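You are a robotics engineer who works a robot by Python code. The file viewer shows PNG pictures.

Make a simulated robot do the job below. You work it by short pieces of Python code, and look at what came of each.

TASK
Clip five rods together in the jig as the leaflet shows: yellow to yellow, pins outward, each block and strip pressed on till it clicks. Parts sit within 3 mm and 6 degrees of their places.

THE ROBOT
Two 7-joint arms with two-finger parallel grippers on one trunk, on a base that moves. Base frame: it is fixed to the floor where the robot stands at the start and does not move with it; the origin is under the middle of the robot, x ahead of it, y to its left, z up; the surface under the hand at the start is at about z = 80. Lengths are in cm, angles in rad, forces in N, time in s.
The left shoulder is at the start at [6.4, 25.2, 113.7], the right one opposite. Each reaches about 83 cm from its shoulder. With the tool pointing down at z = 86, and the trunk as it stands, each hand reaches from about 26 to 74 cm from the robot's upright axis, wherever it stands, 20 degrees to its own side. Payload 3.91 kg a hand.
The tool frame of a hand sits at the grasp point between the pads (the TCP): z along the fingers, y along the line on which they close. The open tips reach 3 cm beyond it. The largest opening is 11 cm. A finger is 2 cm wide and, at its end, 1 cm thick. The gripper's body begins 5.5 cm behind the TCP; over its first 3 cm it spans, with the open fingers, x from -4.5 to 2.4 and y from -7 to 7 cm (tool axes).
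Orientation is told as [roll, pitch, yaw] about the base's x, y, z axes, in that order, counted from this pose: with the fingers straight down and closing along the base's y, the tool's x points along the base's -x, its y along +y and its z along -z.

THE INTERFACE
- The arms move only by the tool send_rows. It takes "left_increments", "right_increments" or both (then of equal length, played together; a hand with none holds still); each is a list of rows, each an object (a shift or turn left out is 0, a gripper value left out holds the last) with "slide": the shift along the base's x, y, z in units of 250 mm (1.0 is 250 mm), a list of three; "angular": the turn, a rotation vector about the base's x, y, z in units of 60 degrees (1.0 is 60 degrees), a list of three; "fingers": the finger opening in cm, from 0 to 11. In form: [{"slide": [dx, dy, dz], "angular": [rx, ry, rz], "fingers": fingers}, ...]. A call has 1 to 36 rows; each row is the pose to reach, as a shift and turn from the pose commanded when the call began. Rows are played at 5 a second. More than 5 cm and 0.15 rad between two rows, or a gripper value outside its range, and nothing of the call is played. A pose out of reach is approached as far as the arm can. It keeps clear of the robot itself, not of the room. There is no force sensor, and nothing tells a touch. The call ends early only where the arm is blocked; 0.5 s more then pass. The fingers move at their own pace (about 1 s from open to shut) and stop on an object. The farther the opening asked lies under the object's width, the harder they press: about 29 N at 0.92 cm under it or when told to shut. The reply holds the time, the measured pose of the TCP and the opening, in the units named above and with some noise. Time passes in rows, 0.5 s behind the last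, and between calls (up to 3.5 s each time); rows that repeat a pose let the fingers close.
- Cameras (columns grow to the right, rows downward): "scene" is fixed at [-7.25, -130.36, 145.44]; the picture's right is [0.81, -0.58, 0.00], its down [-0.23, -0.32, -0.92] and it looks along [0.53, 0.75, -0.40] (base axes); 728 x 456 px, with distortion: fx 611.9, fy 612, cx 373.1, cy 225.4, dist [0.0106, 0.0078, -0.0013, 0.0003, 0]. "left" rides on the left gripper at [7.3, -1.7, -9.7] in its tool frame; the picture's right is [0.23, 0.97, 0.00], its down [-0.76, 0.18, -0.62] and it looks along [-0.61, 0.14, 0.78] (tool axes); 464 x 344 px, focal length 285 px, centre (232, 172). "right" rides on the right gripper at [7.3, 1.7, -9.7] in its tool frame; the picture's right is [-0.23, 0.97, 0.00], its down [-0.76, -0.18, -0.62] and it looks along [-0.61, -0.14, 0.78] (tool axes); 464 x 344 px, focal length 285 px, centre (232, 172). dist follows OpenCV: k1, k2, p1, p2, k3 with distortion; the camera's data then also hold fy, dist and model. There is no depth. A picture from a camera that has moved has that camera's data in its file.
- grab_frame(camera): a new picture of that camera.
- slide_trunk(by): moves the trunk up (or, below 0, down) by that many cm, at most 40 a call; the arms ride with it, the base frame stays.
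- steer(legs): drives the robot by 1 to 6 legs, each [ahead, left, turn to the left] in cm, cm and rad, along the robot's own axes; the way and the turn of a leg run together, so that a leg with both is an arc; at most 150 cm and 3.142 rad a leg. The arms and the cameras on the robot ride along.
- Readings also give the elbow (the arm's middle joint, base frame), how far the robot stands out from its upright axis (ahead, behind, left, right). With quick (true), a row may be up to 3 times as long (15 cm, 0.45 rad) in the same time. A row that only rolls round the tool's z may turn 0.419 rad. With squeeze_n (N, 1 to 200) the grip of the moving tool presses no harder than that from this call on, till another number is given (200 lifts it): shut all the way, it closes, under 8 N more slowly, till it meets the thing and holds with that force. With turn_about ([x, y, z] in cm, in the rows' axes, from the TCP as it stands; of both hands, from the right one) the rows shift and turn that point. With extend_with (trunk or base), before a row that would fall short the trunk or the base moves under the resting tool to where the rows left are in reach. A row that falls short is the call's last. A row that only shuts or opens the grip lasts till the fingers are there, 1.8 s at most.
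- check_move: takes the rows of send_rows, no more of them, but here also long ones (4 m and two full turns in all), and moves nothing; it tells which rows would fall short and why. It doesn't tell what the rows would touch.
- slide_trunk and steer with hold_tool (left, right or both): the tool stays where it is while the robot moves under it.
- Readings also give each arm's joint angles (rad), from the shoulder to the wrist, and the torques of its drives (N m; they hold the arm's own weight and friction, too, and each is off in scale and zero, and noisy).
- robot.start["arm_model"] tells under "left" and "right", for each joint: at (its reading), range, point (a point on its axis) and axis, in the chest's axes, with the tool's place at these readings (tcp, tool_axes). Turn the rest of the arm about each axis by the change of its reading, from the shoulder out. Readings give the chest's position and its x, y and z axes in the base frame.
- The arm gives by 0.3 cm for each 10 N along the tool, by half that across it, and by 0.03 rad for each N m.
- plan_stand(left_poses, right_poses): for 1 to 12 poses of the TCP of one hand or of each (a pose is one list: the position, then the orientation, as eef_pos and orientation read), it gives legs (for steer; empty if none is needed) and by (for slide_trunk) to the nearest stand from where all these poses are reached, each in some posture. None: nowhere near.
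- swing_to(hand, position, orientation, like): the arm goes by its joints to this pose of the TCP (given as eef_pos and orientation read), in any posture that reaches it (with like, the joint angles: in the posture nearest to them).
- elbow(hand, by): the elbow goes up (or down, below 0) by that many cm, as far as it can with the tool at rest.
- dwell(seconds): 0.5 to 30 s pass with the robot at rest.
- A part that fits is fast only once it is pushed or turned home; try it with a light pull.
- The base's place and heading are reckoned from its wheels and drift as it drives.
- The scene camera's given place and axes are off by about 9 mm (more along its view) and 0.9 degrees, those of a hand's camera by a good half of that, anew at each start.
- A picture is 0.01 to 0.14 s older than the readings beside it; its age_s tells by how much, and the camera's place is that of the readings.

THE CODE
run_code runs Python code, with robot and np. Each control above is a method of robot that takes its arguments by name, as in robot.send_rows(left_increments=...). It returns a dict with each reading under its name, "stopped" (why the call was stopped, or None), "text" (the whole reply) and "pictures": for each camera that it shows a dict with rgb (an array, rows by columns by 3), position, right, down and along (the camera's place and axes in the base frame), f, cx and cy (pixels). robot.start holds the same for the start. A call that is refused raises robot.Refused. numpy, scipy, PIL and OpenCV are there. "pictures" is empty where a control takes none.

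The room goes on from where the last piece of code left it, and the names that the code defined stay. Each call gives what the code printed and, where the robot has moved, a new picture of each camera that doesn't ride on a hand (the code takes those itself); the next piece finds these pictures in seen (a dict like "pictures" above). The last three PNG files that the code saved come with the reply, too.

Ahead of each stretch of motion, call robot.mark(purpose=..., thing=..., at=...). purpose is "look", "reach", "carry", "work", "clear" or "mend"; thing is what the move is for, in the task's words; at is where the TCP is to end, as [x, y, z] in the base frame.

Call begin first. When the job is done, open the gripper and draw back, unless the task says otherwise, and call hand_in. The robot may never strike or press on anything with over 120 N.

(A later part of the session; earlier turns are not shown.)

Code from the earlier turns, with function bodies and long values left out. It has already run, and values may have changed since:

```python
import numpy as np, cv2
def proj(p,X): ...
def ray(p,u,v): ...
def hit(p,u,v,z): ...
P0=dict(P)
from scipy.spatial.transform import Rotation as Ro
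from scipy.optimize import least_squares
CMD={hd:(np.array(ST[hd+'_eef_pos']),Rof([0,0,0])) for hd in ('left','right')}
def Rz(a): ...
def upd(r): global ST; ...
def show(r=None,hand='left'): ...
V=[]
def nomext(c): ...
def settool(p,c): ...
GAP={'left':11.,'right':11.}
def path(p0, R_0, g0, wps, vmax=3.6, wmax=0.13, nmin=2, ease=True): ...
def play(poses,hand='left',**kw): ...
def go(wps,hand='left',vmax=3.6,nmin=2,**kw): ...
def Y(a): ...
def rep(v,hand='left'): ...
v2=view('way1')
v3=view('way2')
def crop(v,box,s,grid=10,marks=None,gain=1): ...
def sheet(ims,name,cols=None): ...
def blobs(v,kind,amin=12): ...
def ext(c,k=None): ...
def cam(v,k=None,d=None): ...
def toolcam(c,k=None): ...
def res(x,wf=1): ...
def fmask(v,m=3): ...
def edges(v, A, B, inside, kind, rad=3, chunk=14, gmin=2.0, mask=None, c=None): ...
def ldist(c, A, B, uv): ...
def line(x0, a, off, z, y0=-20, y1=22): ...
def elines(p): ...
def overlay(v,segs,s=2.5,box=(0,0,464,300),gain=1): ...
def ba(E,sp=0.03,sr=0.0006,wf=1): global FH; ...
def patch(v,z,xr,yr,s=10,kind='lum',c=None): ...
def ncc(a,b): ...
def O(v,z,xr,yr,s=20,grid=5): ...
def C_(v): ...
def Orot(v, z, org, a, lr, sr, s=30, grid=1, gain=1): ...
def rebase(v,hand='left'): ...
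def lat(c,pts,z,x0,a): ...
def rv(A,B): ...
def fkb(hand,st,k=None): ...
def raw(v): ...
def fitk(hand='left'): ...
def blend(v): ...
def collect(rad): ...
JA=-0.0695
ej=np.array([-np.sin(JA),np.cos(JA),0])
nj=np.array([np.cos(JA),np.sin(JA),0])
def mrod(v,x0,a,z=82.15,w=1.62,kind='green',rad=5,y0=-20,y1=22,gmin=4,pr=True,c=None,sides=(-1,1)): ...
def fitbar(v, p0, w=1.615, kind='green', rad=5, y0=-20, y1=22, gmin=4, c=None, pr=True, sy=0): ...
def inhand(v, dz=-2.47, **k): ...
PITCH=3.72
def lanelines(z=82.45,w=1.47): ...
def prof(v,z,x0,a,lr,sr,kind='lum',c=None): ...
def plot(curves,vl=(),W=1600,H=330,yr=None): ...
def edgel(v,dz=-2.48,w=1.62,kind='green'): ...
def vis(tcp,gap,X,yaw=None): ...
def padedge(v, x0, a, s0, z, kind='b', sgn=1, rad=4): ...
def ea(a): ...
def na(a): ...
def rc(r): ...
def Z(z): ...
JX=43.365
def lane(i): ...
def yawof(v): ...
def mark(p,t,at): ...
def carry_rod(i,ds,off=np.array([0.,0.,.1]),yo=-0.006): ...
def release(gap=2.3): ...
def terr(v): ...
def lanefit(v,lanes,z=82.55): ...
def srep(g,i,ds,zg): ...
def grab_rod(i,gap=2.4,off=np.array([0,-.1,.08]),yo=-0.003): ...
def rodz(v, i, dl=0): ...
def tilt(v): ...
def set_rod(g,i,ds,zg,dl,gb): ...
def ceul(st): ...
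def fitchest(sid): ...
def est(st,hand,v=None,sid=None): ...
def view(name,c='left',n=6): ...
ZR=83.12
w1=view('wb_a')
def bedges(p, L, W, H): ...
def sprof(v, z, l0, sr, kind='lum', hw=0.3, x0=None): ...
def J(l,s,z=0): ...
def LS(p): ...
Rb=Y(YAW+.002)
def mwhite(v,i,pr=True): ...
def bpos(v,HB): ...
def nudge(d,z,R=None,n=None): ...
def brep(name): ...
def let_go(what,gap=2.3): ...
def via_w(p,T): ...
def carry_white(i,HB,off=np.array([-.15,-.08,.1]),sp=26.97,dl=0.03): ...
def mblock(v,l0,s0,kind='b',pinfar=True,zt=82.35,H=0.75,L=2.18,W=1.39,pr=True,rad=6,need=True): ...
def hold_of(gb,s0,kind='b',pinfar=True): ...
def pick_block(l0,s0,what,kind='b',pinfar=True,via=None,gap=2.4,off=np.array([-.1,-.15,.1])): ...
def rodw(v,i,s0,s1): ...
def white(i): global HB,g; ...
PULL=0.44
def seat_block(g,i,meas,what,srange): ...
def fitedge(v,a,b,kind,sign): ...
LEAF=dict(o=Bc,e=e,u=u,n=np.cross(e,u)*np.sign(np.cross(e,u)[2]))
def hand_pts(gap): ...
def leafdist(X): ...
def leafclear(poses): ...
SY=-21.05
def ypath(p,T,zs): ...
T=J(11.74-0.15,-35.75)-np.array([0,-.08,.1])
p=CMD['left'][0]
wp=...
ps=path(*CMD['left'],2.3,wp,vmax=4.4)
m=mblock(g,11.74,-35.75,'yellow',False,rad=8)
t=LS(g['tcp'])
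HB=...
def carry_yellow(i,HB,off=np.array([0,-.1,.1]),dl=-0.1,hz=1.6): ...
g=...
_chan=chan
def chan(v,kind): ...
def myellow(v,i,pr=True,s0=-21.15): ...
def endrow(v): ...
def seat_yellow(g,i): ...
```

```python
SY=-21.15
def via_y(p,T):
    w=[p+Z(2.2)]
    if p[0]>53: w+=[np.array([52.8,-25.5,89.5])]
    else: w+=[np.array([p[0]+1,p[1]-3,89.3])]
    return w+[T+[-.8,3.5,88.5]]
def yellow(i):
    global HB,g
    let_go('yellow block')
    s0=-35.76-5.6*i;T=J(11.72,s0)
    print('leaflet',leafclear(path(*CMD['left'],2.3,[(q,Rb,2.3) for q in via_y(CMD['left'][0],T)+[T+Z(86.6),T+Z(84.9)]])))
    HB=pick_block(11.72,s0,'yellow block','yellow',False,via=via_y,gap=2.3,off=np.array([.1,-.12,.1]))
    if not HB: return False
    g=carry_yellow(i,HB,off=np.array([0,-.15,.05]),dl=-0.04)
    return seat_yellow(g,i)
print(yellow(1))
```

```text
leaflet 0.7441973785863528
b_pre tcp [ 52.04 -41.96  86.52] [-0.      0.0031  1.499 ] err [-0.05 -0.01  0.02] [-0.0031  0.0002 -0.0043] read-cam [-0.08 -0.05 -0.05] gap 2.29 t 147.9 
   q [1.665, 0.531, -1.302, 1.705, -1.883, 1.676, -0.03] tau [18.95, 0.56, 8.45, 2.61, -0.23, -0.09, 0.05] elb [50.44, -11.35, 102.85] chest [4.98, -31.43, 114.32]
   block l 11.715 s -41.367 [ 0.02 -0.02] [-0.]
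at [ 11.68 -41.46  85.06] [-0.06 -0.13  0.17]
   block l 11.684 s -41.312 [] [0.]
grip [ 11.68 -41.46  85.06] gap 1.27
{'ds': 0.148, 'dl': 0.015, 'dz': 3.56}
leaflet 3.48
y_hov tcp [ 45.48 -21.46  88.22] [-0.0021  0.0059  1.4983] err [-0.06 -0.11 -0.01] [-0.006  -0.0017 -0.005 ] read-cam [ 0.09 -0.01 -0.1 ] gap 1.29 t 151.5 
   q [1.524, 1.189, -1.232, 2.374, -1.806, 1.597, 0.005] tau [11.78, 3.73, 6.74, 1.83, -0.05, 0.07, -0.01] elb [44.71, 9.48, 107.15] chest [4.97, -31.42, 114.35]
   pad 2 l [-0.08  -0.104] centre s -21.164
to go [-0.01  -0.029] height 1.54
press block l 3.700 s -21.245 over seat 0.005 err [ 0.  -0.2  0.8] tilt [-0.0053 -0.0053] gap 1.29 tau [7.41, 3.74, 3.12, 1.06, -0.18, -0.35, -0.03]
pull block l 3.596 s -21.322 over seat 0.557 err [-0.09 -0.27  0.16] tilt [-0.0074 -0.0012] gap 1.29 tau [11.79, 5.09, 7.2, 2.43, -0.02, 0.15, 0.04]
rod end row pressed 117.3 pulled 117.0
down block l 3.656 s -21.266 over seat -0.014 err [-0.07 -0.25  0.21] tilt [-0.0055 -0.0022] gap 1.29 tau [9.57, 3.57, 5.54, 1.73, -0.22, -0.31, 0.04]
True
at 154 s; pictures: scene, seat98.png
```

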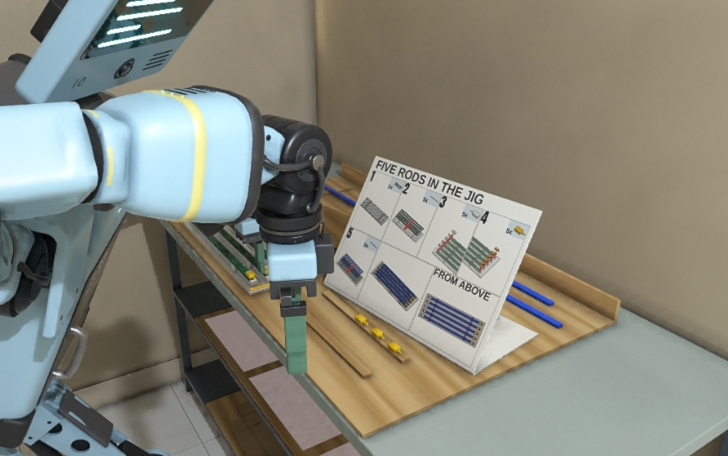

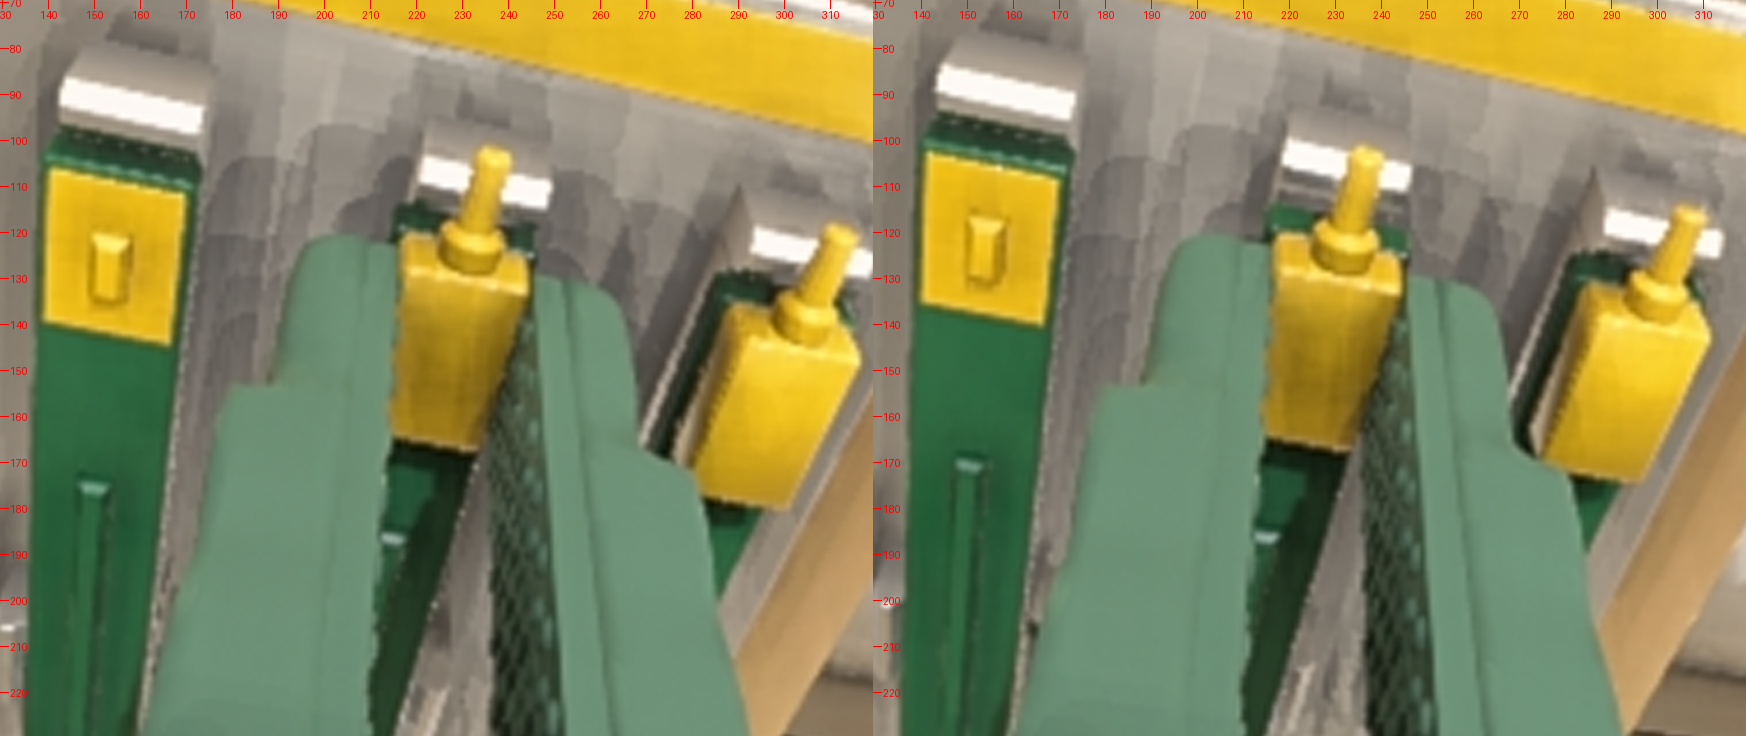

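```python
ok=yellow(2);print(ok)
if ok: print(yellow(3))
```

```text
leaflet 1.453489089787037
b_pre tcp [ 51.69 -47.66  86.75] [-0.0037  0.0028  1.4983] err [-0.01 -0.12  0.25] [-0.0031 -0.0035 -0.005 ] read-cam [-0.05  0.   -0.04] gap 2.27 t 157.1 
   q [1.7, 0.361, -1.318, 1.525, -1.901, 1.674, -0.038] tau [20.12, -0.32, 7.79, 2.75, -0.21, -0.07, 0.02] elb [49.94, -16.81, 103.59] chest [4.97, -31.42, 114.37]
   block l 11.701 s -46.985 [ 0.02 -0.02] [-0.]
at [ 11.77 -46.91  84.95] [ 0.09 -0.06  0.18]
   block l 11.759 s -46.968 [] [0.]
grip [ 11.76 -46.91  84.96] gap 1.25
{'ds': -0.06, 'dl': 0.015, 'dz': 3.462}
leaflet 3.79
y_hov tcp [ 49.1  -21.56  88.25] [-0.0026  0.0038  1.4979] err [-0.17 -0.16  0.12] [-0.004  -0.0023 -0.0054] read-cam [-0.07 -0.13 -0.04] gap 1.25 t 161.1 
   q [1.534, 1.176, -1.215, 2.253, -1.791, 1.595, -0.103] tau [12.93, 4.96, 7.91, 1.48, -0.06, 0.07, -0.05] elb [45.21, 9.07, 107.07] chest [5.05, -31.41, 114.52]
   pad 3 l [-0.124 -0.167] centre s -21.201
to go [ 0.031 -0.02 ] height 1.67
press block l 7.380 s -21.251 over seat -0.023 err [-0.07 -0.21  0.84] tilt [-0.006  -0.0051] gap 1.25 tau [6.02, 4.69, 2.7, -0.28, -0.63, -0.03, 0.0]
pull block l 7.362 s -21.257 over seat 0.353 err [-0.08 -0.22  0.02] tilt [-0.0063 -0.0025] gap 1.25 tau [12.39, 5.41, 7.5, 2.19, -0.25, -0.01, 0.04]
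rod end row pressed 114.3 pulled 114.3
down block l 7.412 s -21.247 over seat 0.001 err [-0.03 -0.21  0.29] tilt [-0.0065 -0.0025] gap 1.25 tau [11.51, 5.24, 6.93, 1.23, -0.49, 0.44, -0.01]
True
leaflet 2.1627808009877163
b_pre tcp [ 51.24 -53.24  86.65] [-0.003   0.0036  1.4982] err [-0.06 -0.12  0.15] [-0.0038 -0.0028 -0.005 ] read-cam [-0.   -0.07 -0.07] gap 2.27 t 166.9 
   q [1.733, 0.19, -1.337, 1.309, -1.911, 1.648, -0.073] tau [21.12, -0.99, 7.74, 2.76, -0.23, -0.05, 0.04] elb [48.26, -22.29, 104.19] chest [4.89, -31.48, 114.35]
   block l 11.666 s -52.581 [ 0.02 -0.02] [-0.]
at [ 11.78 -52.61  85.06] [ 0.07 -0.16  0.24]
   block l 11.754 s -52.568 [] [-0.]
grip [ 11.75 -52.66  85.06] gap 1.27
{'ds': 0.089, 'dl': 0.015, 'dz': 3.562}
leaflet 1.46
y_hov tcp [ 52.91 -21.85  88.4 ] [-0.0031  0.0066  1.4983] err [-0.05 -0.04  0.17] [-0.0068 -0.0027 -0.005 ] read-cam [ 0.01 -0.07 -0.04] gap 1.26 t 171.0 
   q [1.553, 1.147, -1.197, 2.121, -1.777, 1.6, -0.211] tau [13.44, 3.86, 7.85, 1.39, -0.06, 0.07, -0.03] elb [46.06, 8.19, 106.75] chest [4.9, -31.47, 114.35]
   pad 4 l [-0.194 -0.224] centre s -21.243
to go [-0.133 -0.175] height 1.72
   pad 4 l [-0.181] centre s -21.178
to go [0.012 0.091] height 0.46
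press block l 11.092 s -21.252 over seat -0.001 err [ 0.03 -0.16  0.88] tilt [-0.0097 -0.0076] gap 1.22 tau [7.43, 5.22, 3.21, 0.33, -0.31, 0.2, -0.02]
pull block l 10.967 s -21.242 over seat 0.317 err [-0.07 -0.15  0.01] tilt [-0.0084 -0.0023] gap 1.22 tau [13.79, 6.08, 8.15, 1.59, -0.04, 0.49, -0.03]
rod end row pressed 116.2 pulled 116.0
down block l 11.116 s -21.215 over seat 0.041 err [ 0.02 -0.14  0.36] tilt [-0.0053 -0.0043] gap 1.22 tau [10.47, 4.02, 5.83, 1.06, -0.45, -0.04, -0.01]
True
at 175 s; pictures: scene, seat105.png, seat113.png
```

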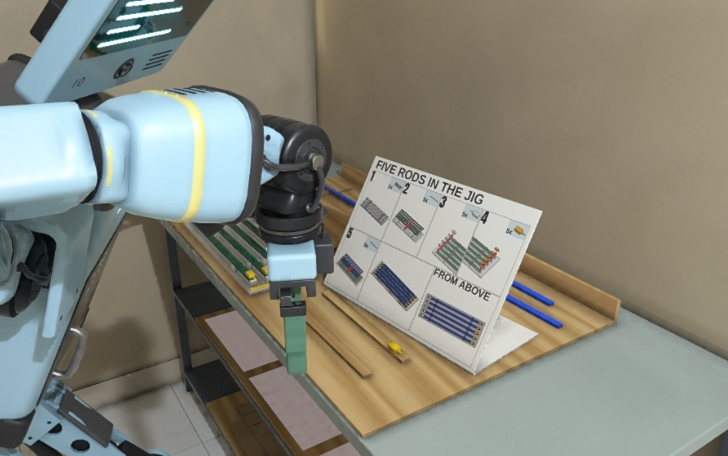

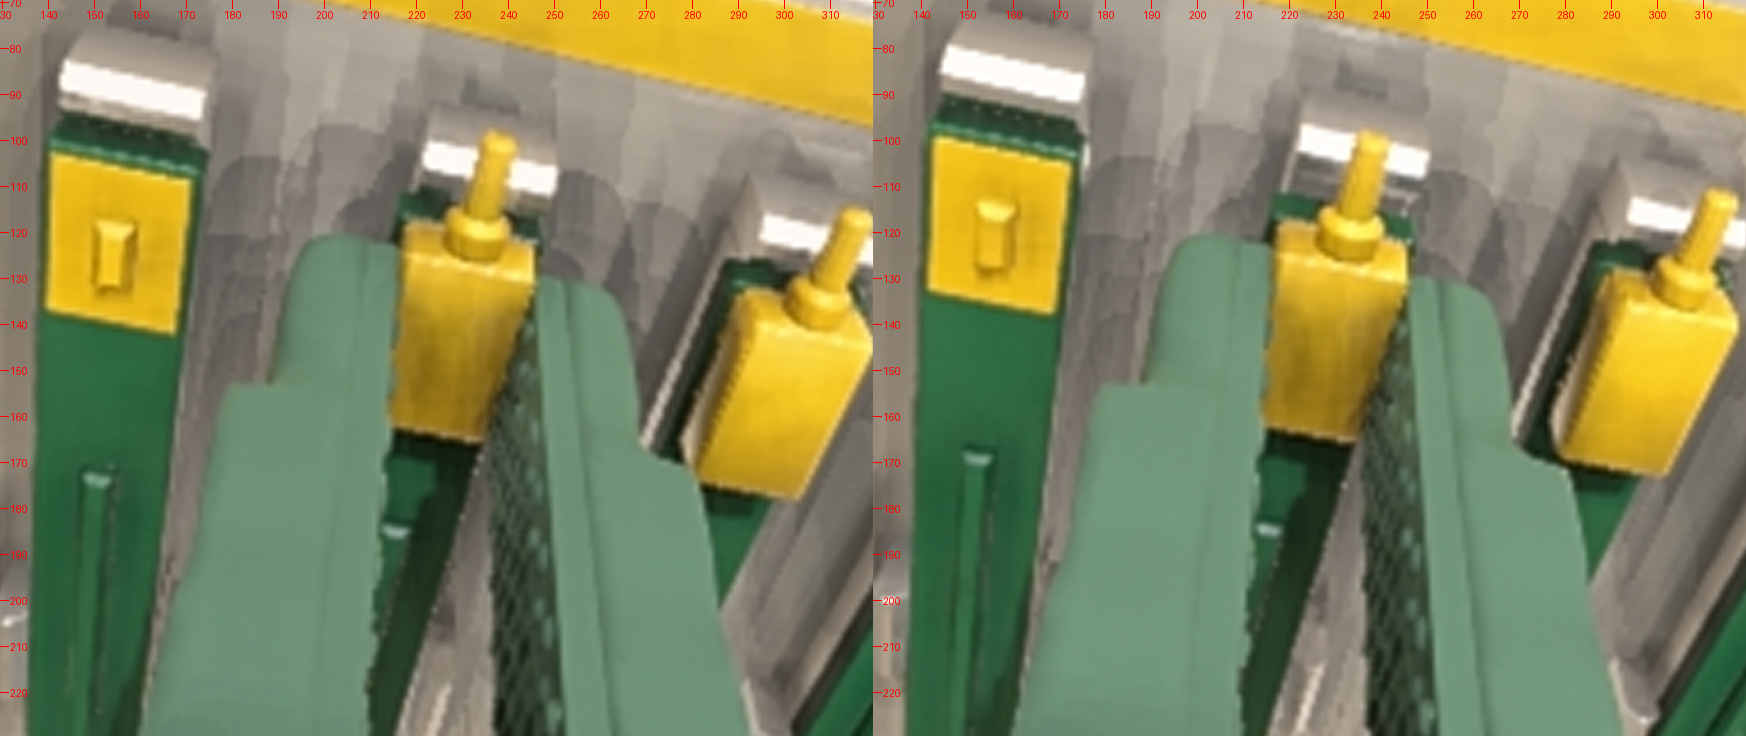

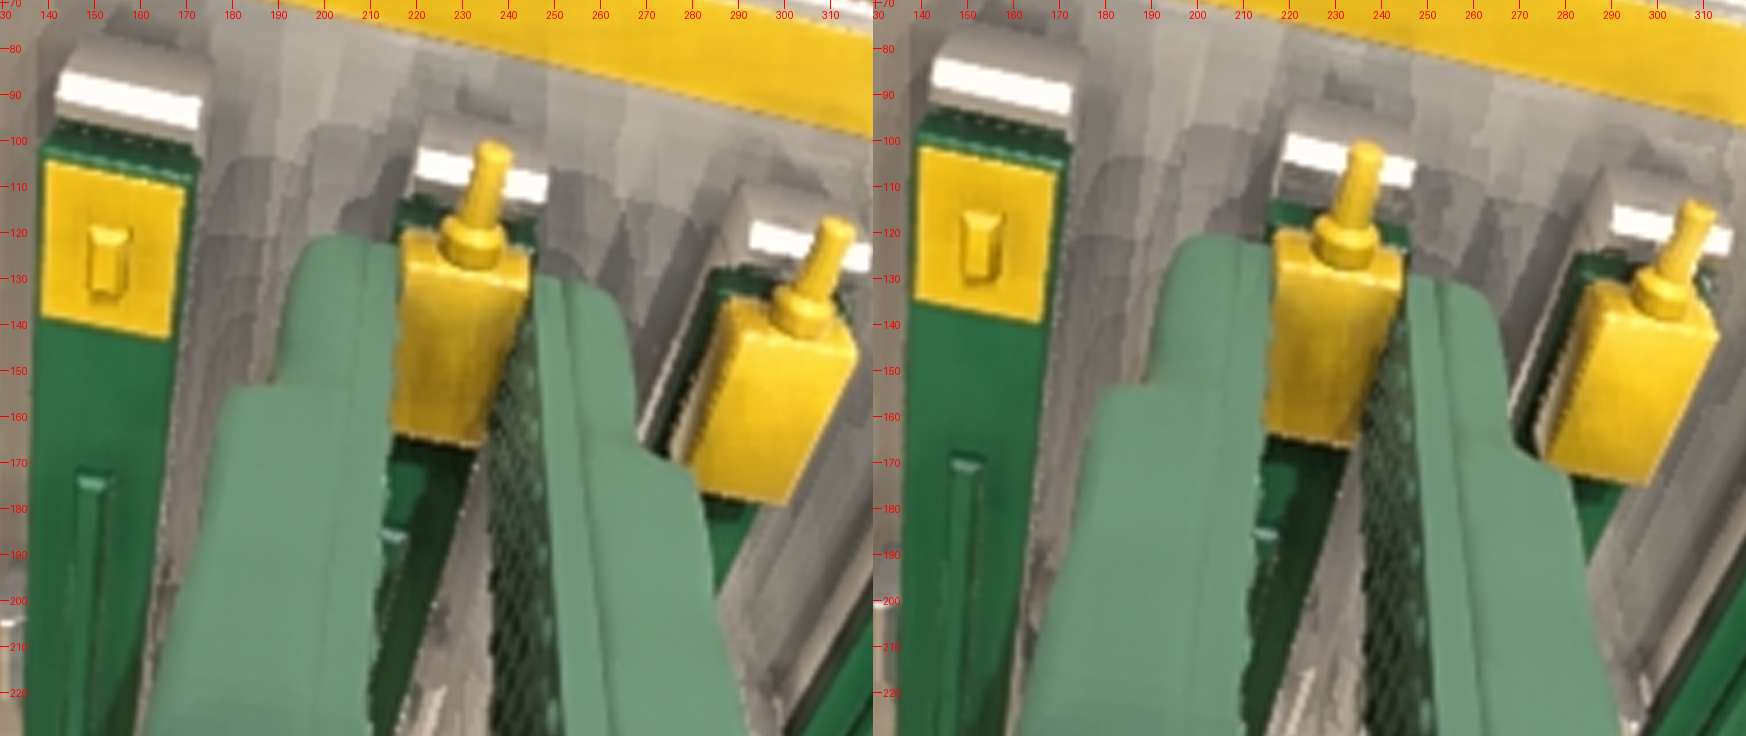

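```python
def carry_yellow(i,HB,off=np.array([0,-.1,.1]),dl=-0.1,hz=1.6):
    p=CMD['left'][0];T=J(i*PITCH+dl-HB['dl'],SY-HB['ds'])-off;zs=ZR+HB['dz']
    mark('carry','yellow block',T+Z(zs))
    wp=[(p+[-.2,0,2.0],Rb,None),([p[0]-.5,p[1]+3,89.0],Rb,None),([51.8,-31,89.6],Rb,None),([53.5,-25,89.6],Rb,None),(T+[-.7,-.3,zs+2.5],Rb,None),(T+Z(zs+hz),Rb,None)]
    ps=path(*CMD['left'],GAP['left'],wp,vmax=4.0);cl=leafclear(ps[1:]+[(T+Z(zs),Rb,1.3)]);print('leaflet',cl.round(2));assert cl>1
    play(ps)
    g=view('y_hov');rep(g);return g
SY=-21.2
print(yellow(4))
```

```text
leaflet 1.2267783468577853
b_pre tcp [ 50.82 -58.81  86.75] [-0.0022  0.0032  1.4985] err [-0.1  -0.1   0.25] [-0.0034 -0.002  -0.0048] read-cam [-0.08 -0.02 -0.03] gap 2.34 t 178.1 
   q [1.77, -0.005, -1.339, 1.026, -1.925, 1.618, -0.152] tau [22.02, -1.66, 6.67, 2.84, -0.23, -0.08, 0.06] elb [45.43, -28.56, 105.29] chest [5.16, -31.41, 114.34]
   block l 11.654 s -58.161 [ 0.02 -0.02] [-0.]
at [ 11.62 -58.12  84.85] [-0.11 -0.06  0.08]
   block l 11.547 s -58.200 [] [-0.]
grip [ 11.55 -58.22  84.87] gap 1.3
{'ds': 0.016, 'dl': 0.015, 'dz': 3.372}
leaflet 1.37
y_hov tcp [ 56.58 -22.08  88.09] [-0.0032  0.005   1.4985] err [-0.1  -0.04  0.05] [-0.0052 -0.0029 -0.0048] read-cam [-0.12 -0.07 -0.08] gap 1.3 t 182.7 
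   q [1.597, 1.112, -1.223, 1.984, -1.77, 1.59, -0.307] tau [13.9, 4.67, 8.42, 1.67, -0.24, -0.07, -0.05] elb [46.69, 6.95, 106.71] chest [5.05, -31.42, 114.29]
   pad 5 l [-0.147 -0.175] centre s -21.250
to go [-0.036 -0.137] height 1.6
   pad 5 l [-0.187] centre s -21.207
to go [-0.059  0.004] height 0.58
press block l 14.790 s -21.289 over seat 0.051 err [ 0.02 -0.12  0.88] tilt [-0.0075 -0.0027] gap 1.3 tau [9.27, 3.39, 3.76, -0.4, -0.82, -0.38, -0.05]
pull block l 14.853 s -21.262 over seat 0.564 err [ 0.08 -0.09  0.2 ] tilt [-0.0093 -0.0034] gap 1.3 tau [13.99, 5.51, 8.16, 1.67, -0.38, 0.24, -0.04]
rod end row pressed 116.9 pulled 116.7
down block l 14.785 s -21.294 over seat 0.061 err [ 0.04 -0.12  0.32] tilt [-0.0051 -0.0021] gap 1.3 tau [12.44, 4.17, 6.9, 1.33, -0.49, 0.03, 0.02]
True
at 186 s; pictures: scene, seat121.png
```

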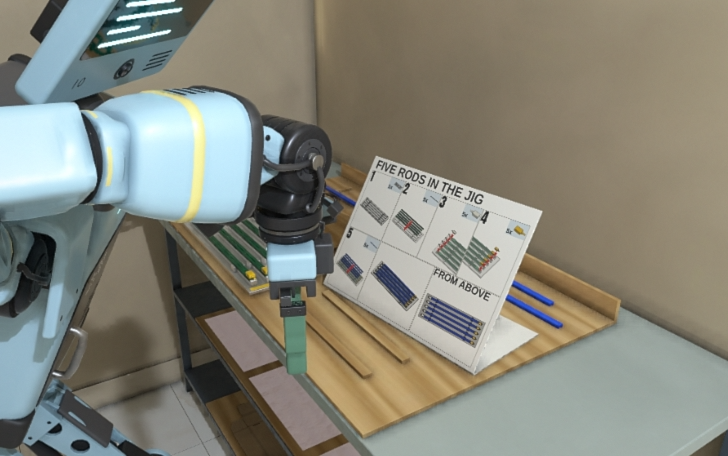

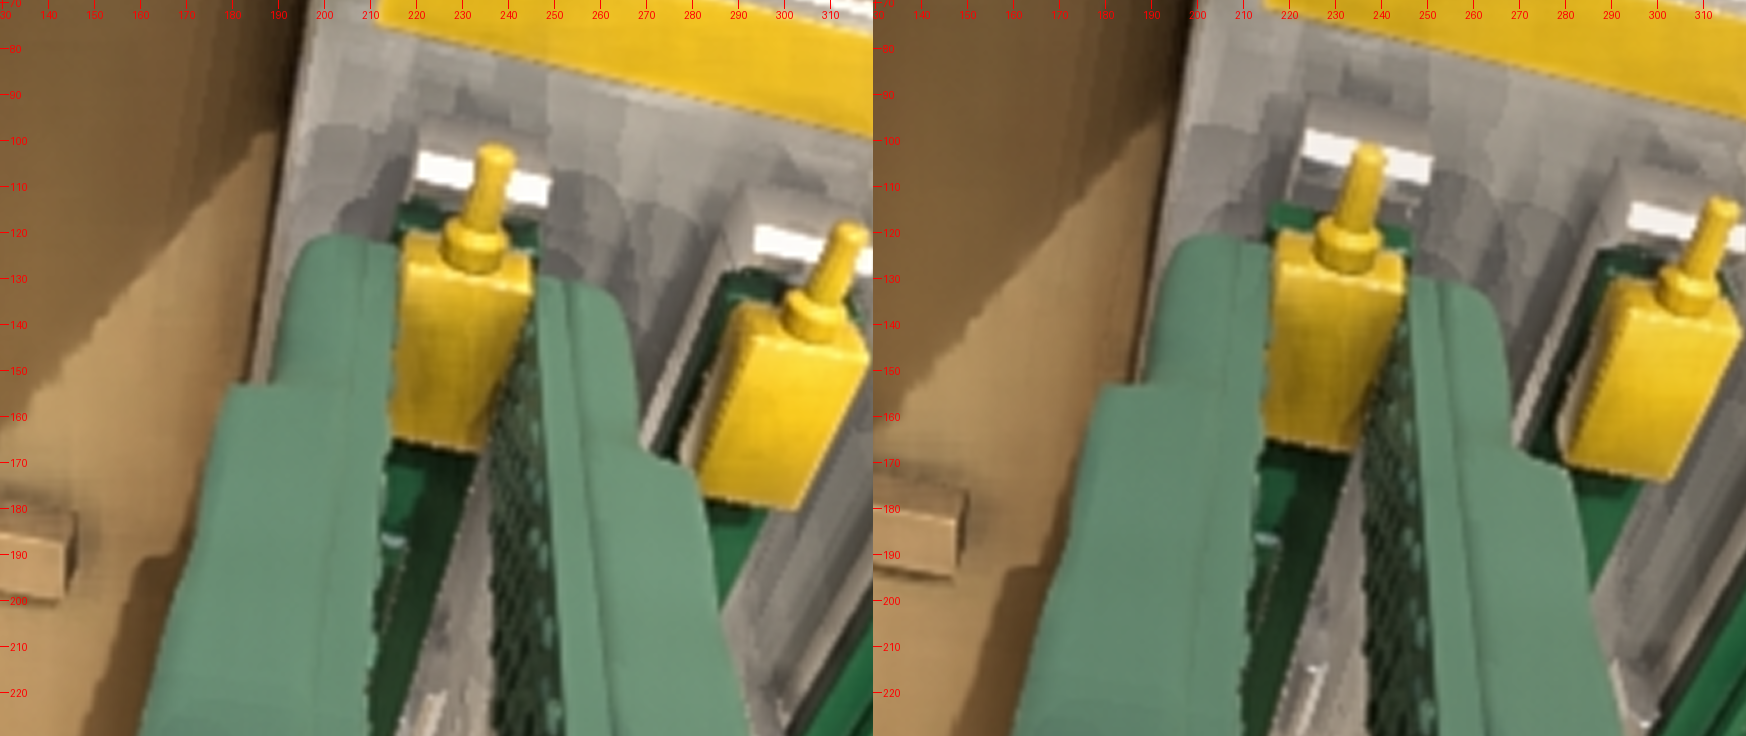

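```python
sc0=P0['scene']
sheet([crop(sc0,(230,255,420,385),7)],'s1.png')
sheet([crop(sc0,(470,230,728,400),5)],'s2.png')
sheet([crop(sc0,(270,130,400,230),9)],'s3.png')
```

```text
at 186 s; pictures: s1.png, s2.png, s3.png
```

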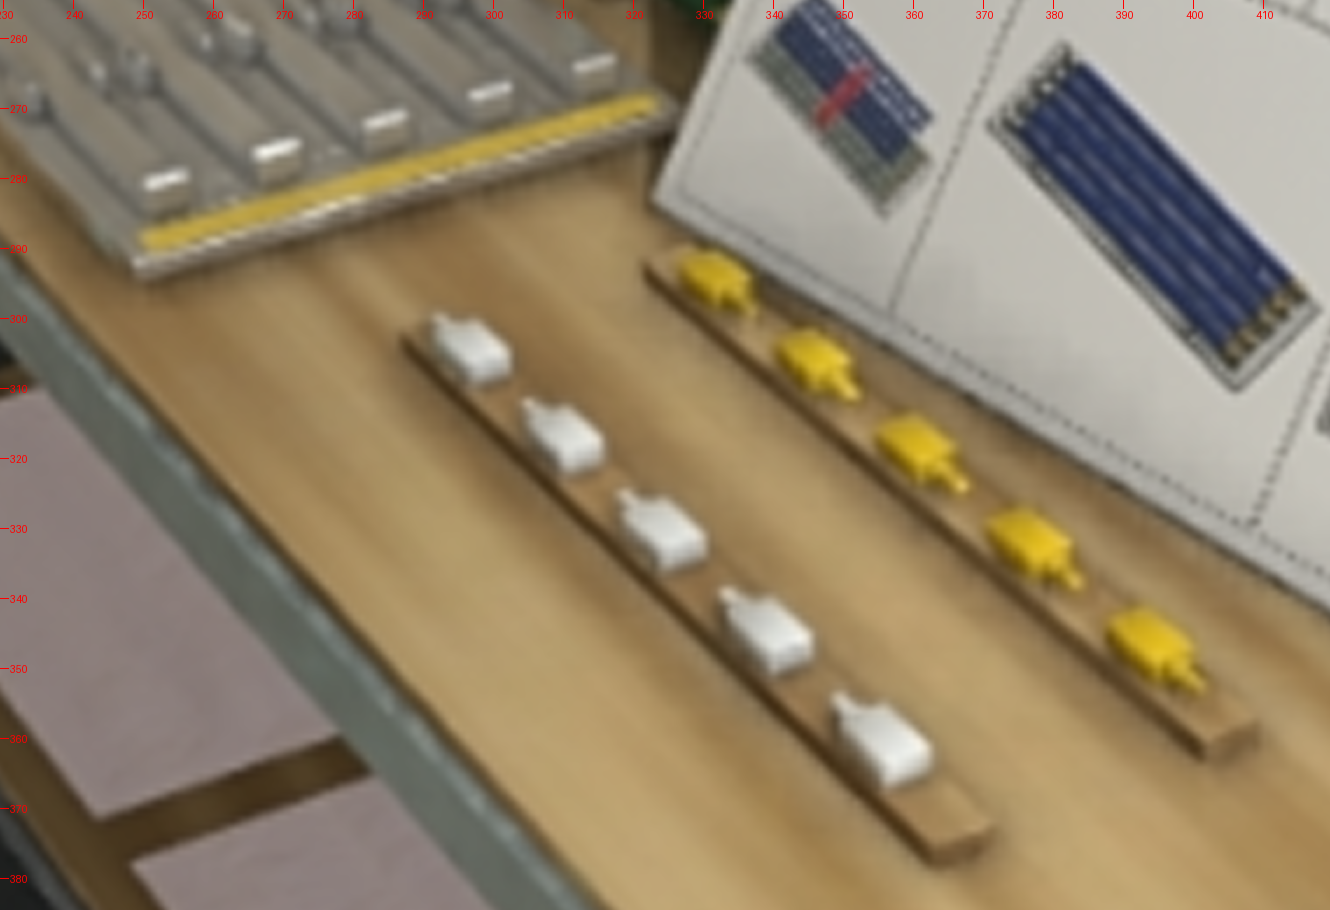

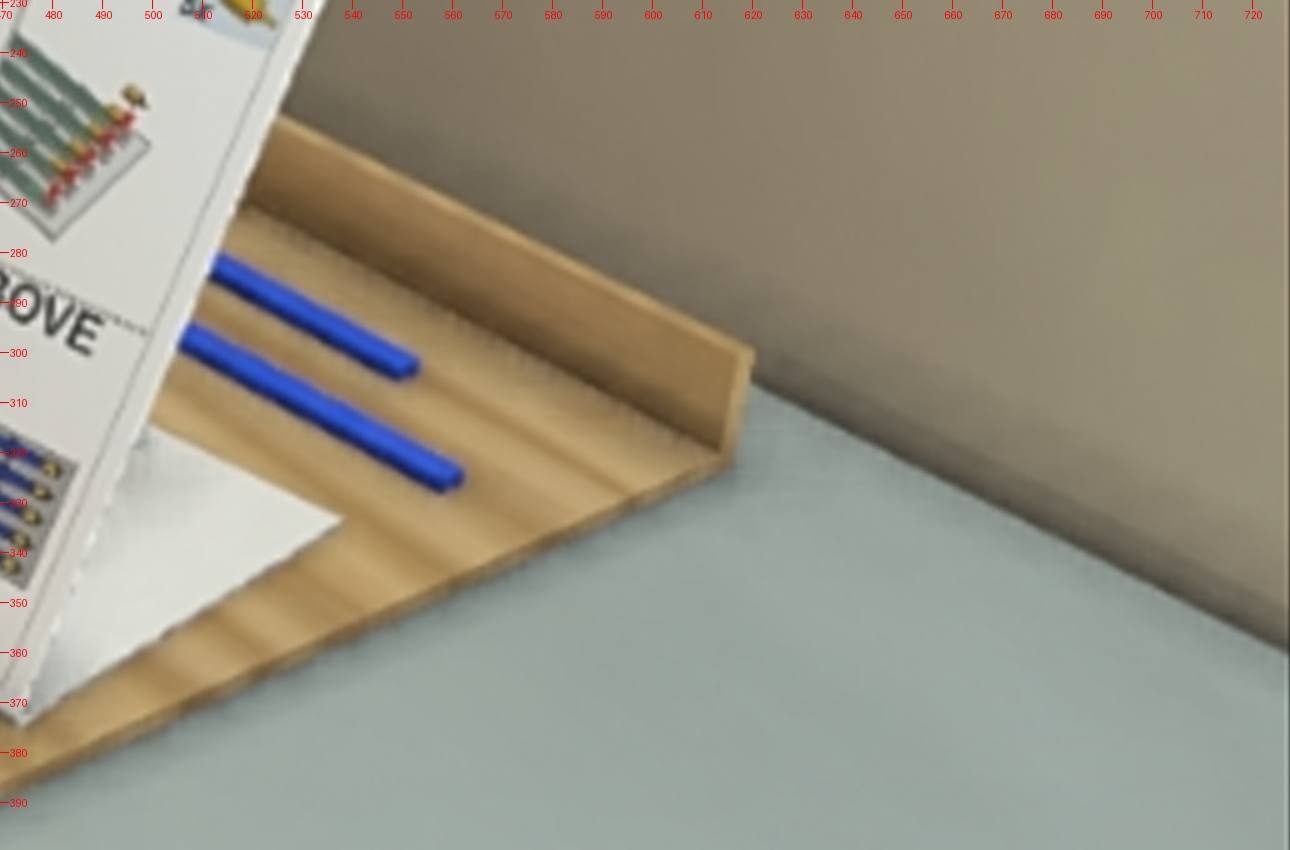

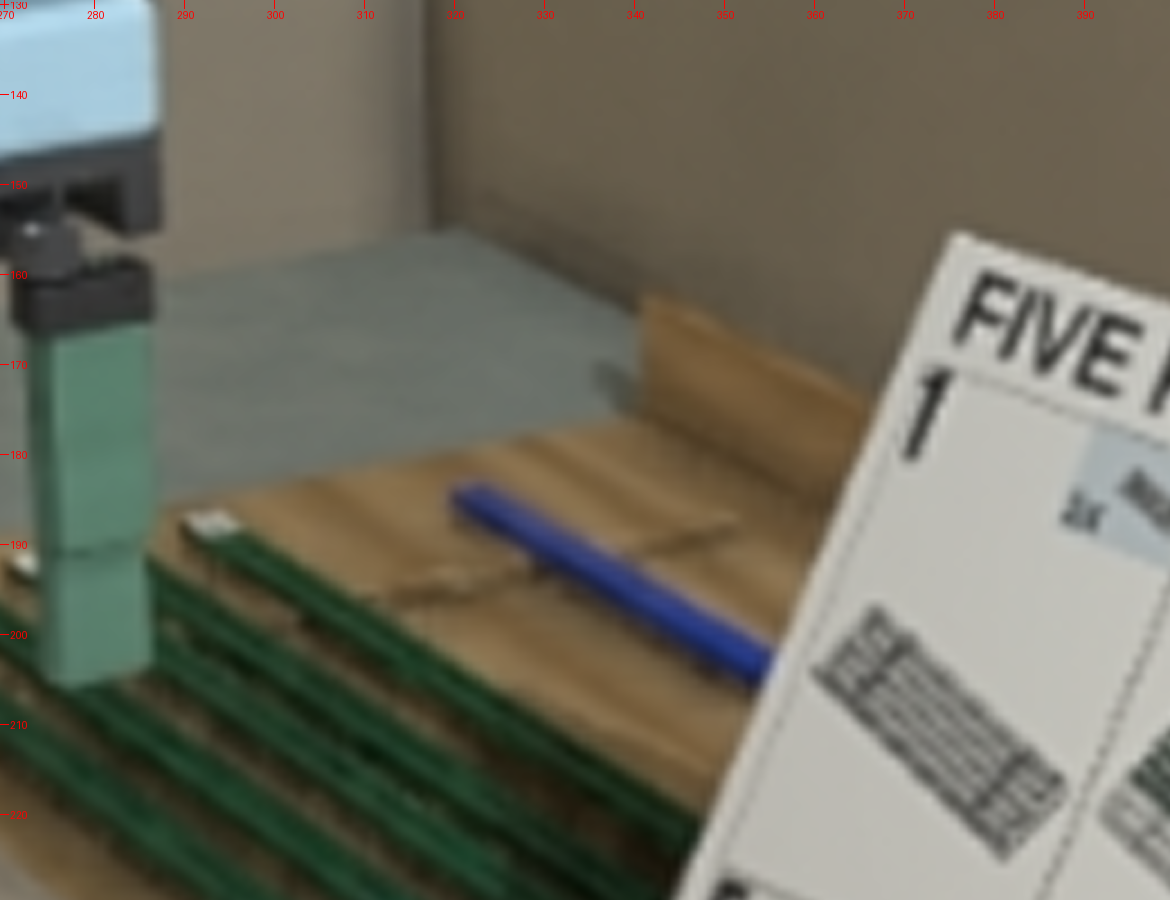

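```python
Orot(v2,81.65,(JX,0),JA,(34,60),(-30,32),24,grid=2,gain=1.3).save('t1.png')
Orot(v3,81.65,(JX,0),JA,(40,64),(-4,24),40,grid=2,gain=1.3).save('t2.png')
crop(v3,(0,140,120,250),10,gain=1.3).save('t3.png')
```

```text
at 186 s; pictures: t1.png, t2.png, t3.png
```

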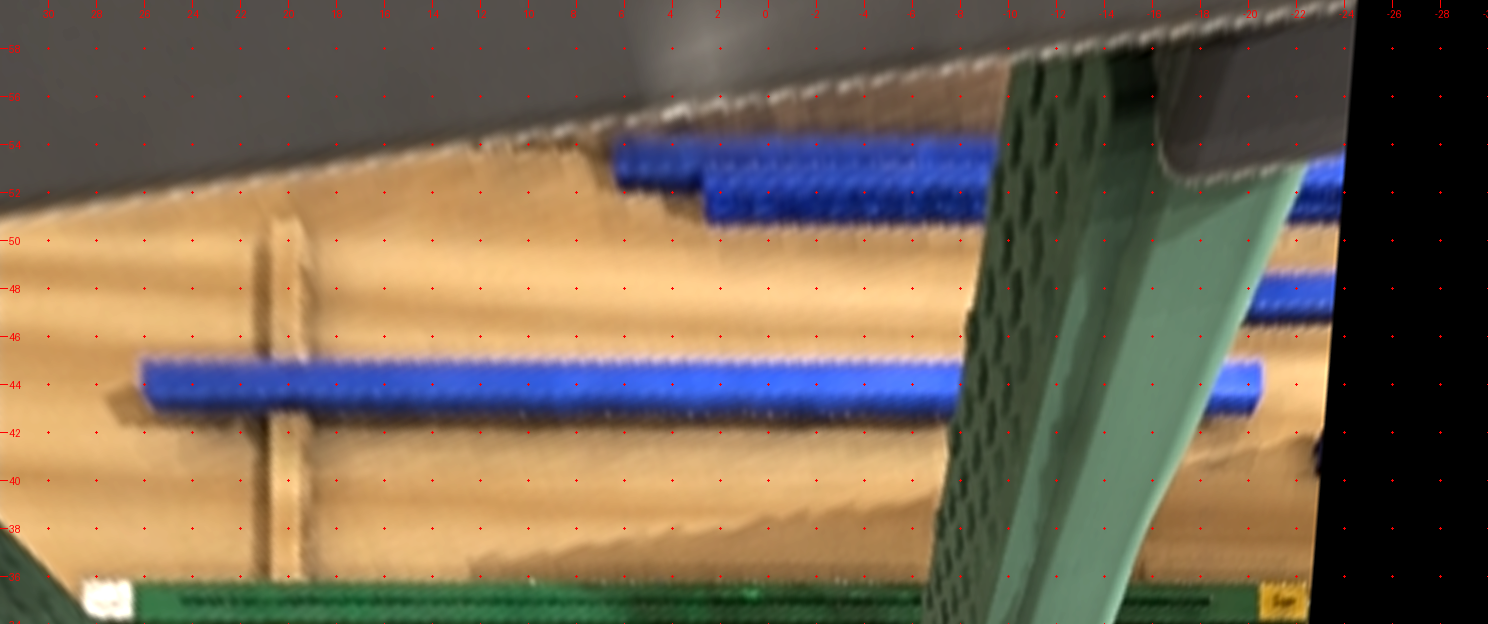

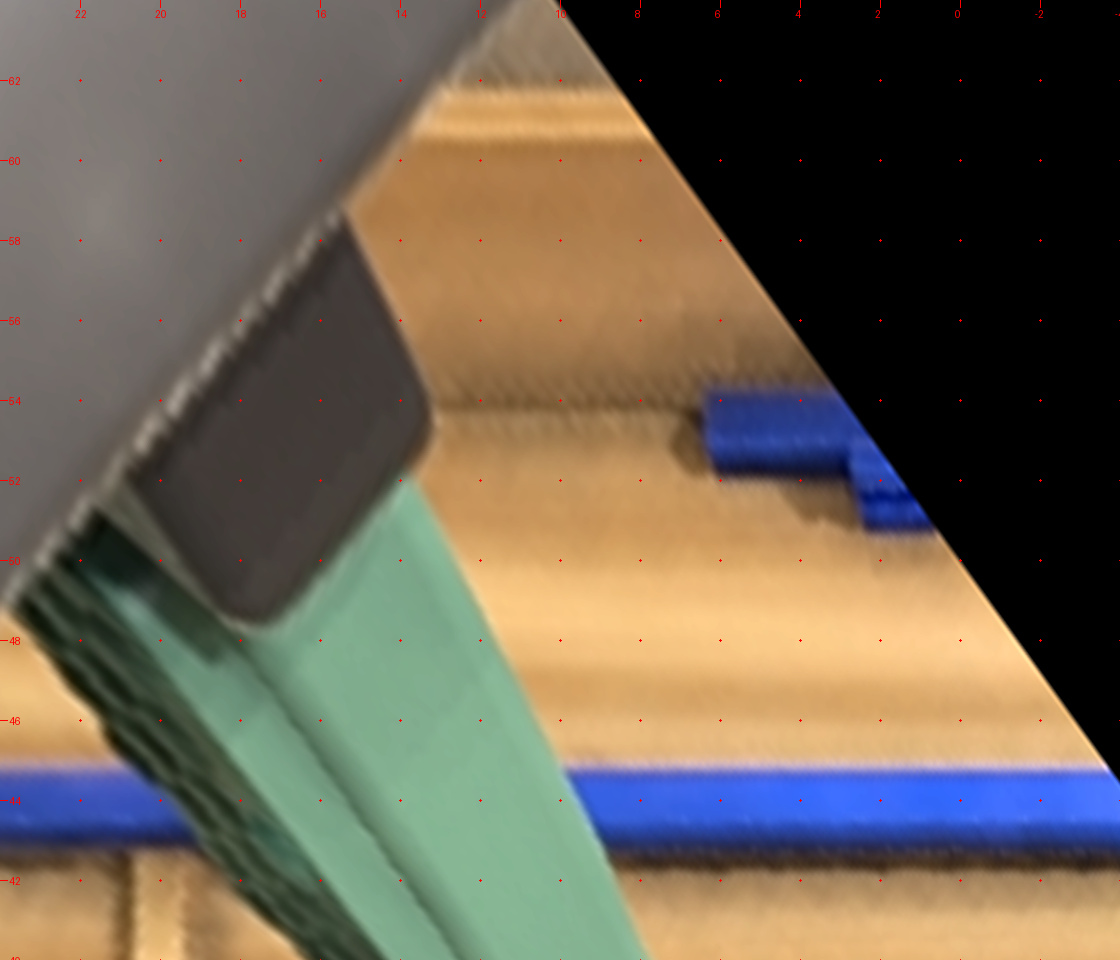

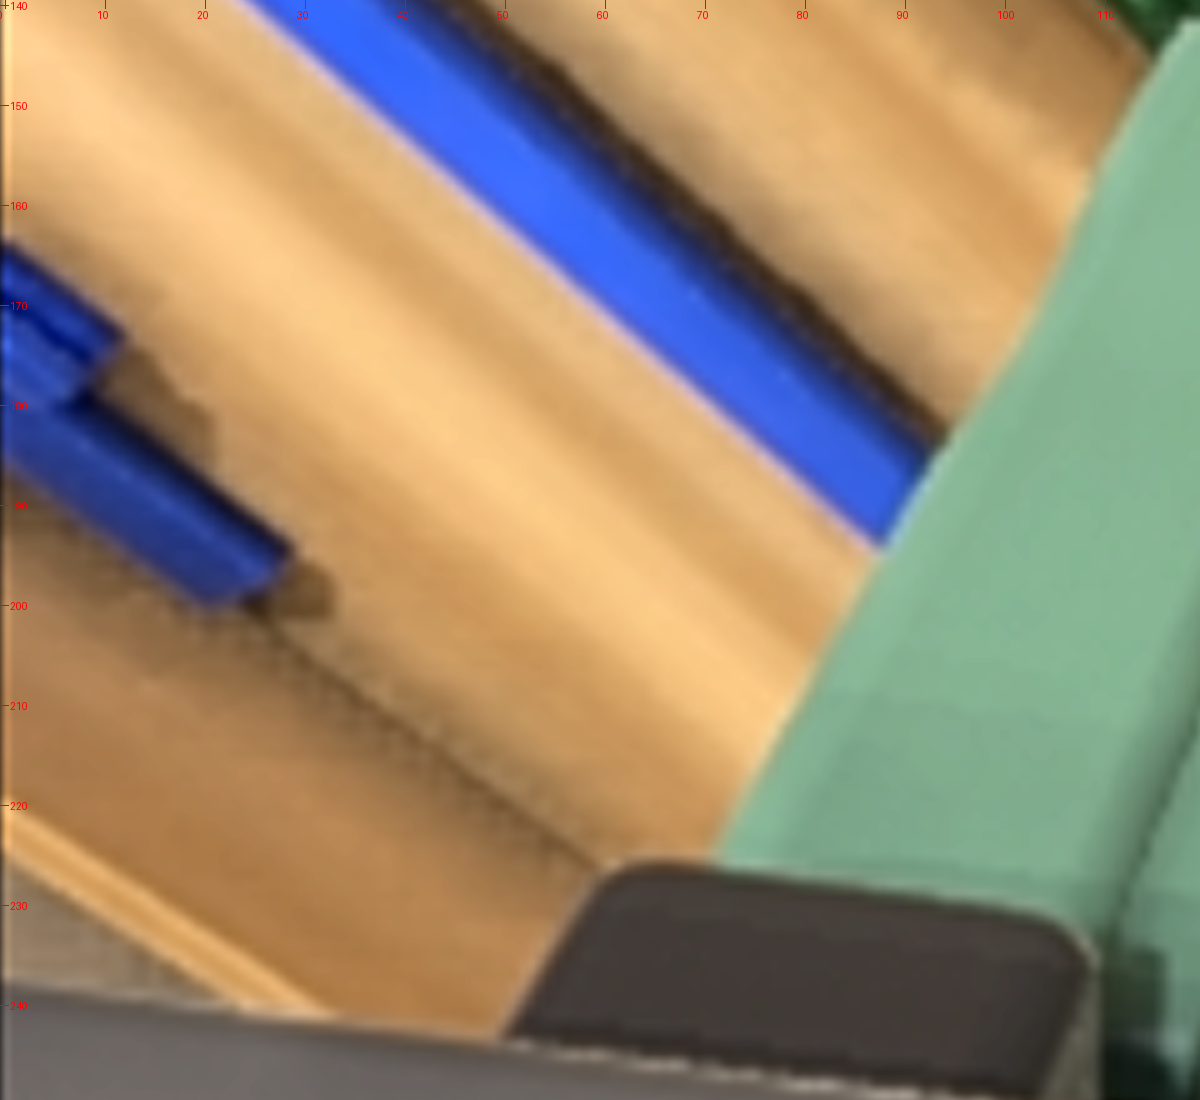

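```python
SP=[(J(3.74,-35.74,82.3),297.3,303.7),(J(3.73,-46.9,82.3),324.3,329.8),(J(3.69,-58.1,82.3),355.7,359.7),(J(11.72,-35.76,82.3),331.3,293.3),(J(11.70,-46.98,82.3),360.5,317.8),(J(11.65,-58.16,82.3),393.7,345.7),
(J(-.05,-22.85,82.75),253,280.3),(J(7.35,-22.85,82.75),284.4,271.8),(J(14.8,-22.85,82.75),314.3,263.8),(np.array([54.42,-30.19,81.28]),322.5,283.5),(np.array([79.67,24.6,82.16]),293,187.5),(np.array([69.5,-29,106.9]),375.5,155),(np.array([75.77,24.83,82.15]),283,190.3)][:-1]
def scam(k):
    p=dict(sc0);Rc=Ro.from_rotvec(k[3:]).as_matrix()
    for n in('right','down','along'): p[n]=Rc@sc0[n]
    p['position']=sc0['position']+k[:3];return p
s=least_squares(lambda k:np.r_[np.concatenate([(proj(scam(k),X)-[u,w])/.6 for X,u,w in SP]),k[:3]/1.5,k[3:]/.015],np.zeros(6));SC=scam(s.x);print(s.x.round(3),s.fun[:-6].round(1))
for nm,u,w,z in [('A end',550,302.5,81.6),('B end',559.7,324.7,81.6),('rail base right',614,319.5,81),('rail base left',341,175,81),('table back right',700,345.5,80.2),('table back left',320,155,80.2),('S1 end',321.5,184,82.2),('foot corner',538,333,81.1),('foot side',500,314,81.1),('leaflet BR',473.7,374.5,81.1),('table front',136,188,80.2),('table front r',373,454,80.2)]:
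    X=hit(SC,u,w,z);print(nm,X.round(1),LS(X).round(2))
for nm,u,w in [('room corner',317,140),('wall left base',136,394.5),('wall left base',173,383)]:
    d=ray(SC,u,w)
    if nm=='room corner': print([ (SC['position']+d*(y-SC['position'][1])/d[1]).round(1) for y in(58,61,64,67)])
    else: print(nm,hit(SC,u,w,0).round(1))
print('leg',hit(SC,188.6,391,0).round(1))
# shelf fronts and floor seen by the hand camera
crop(w1,(300,0,464,300),4).save('floor.png')
crop(V[[v['name'] for v in V].index('way1')],(280,150,464,300),5).save('wall.png')
```

```text
[-0.836  1.243 -0.684 -0.    -0.009 -0.032] [-1.1  0.1 -0.5 -0.3  0.2  0.3  0.3 -0.3  0.1 -0.6  0.4 -0.1 -0.3  0.7  0.2  0.4  0.6 -0.1 -0.2 -0.6  0.7 -0.4 -0.2  0.8]
A end [ 86.7 -65.2  81.6] [ 47.78 -62.03  81.6 ]
B end [ 81.4 -71.6  81.6] [ 42.88 -68.78  81.6 ]
rail base right [ 92.3 -76.2  81. ] [ 54.12 -72.65  81.  ]
rail base left [100.   28.6  81. ] [54.47 32.45 81.  ]
table back right [ 98.2 -90.2  80.2] [ 61.   -86.19  80.2 ]
table back left [108.2  54.   80.2] [60.95 58.41 80.2 ]
S1 end [88.1 22.  82.2] [43.11 25.03 82.2 ]
foot corner [ 76.4 -70.5  81.1] [ 37.85 -68.03  81.1 ]
foot side [ 75.8 -61.6  81.1] [ 36.67 -59.2   81.1 ]
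leaflet BR [ 57.5 -72.1  81.1] [ 19.11 -70.97  81.1 ]
table front [42.8 57.4 80.2] [-4.54 57.26 80.2 ]
table front r [ 33.4 -75.6  80.2] [ -4.66 -76.12  80.2 ]
[array([109.6,  58. ,  84.7]), array([111.5,  61. ,  83.8]), array([113.4,  64. ,  82.8]), array([115.3,  67. ,  81.8])]
wall left base [34.1 66.1  0. ]
wall left base [47.2 64.5  0. ]
leg [50.  56.5  0. ]
at 186 s; pictures: floor.png, wall.png
```

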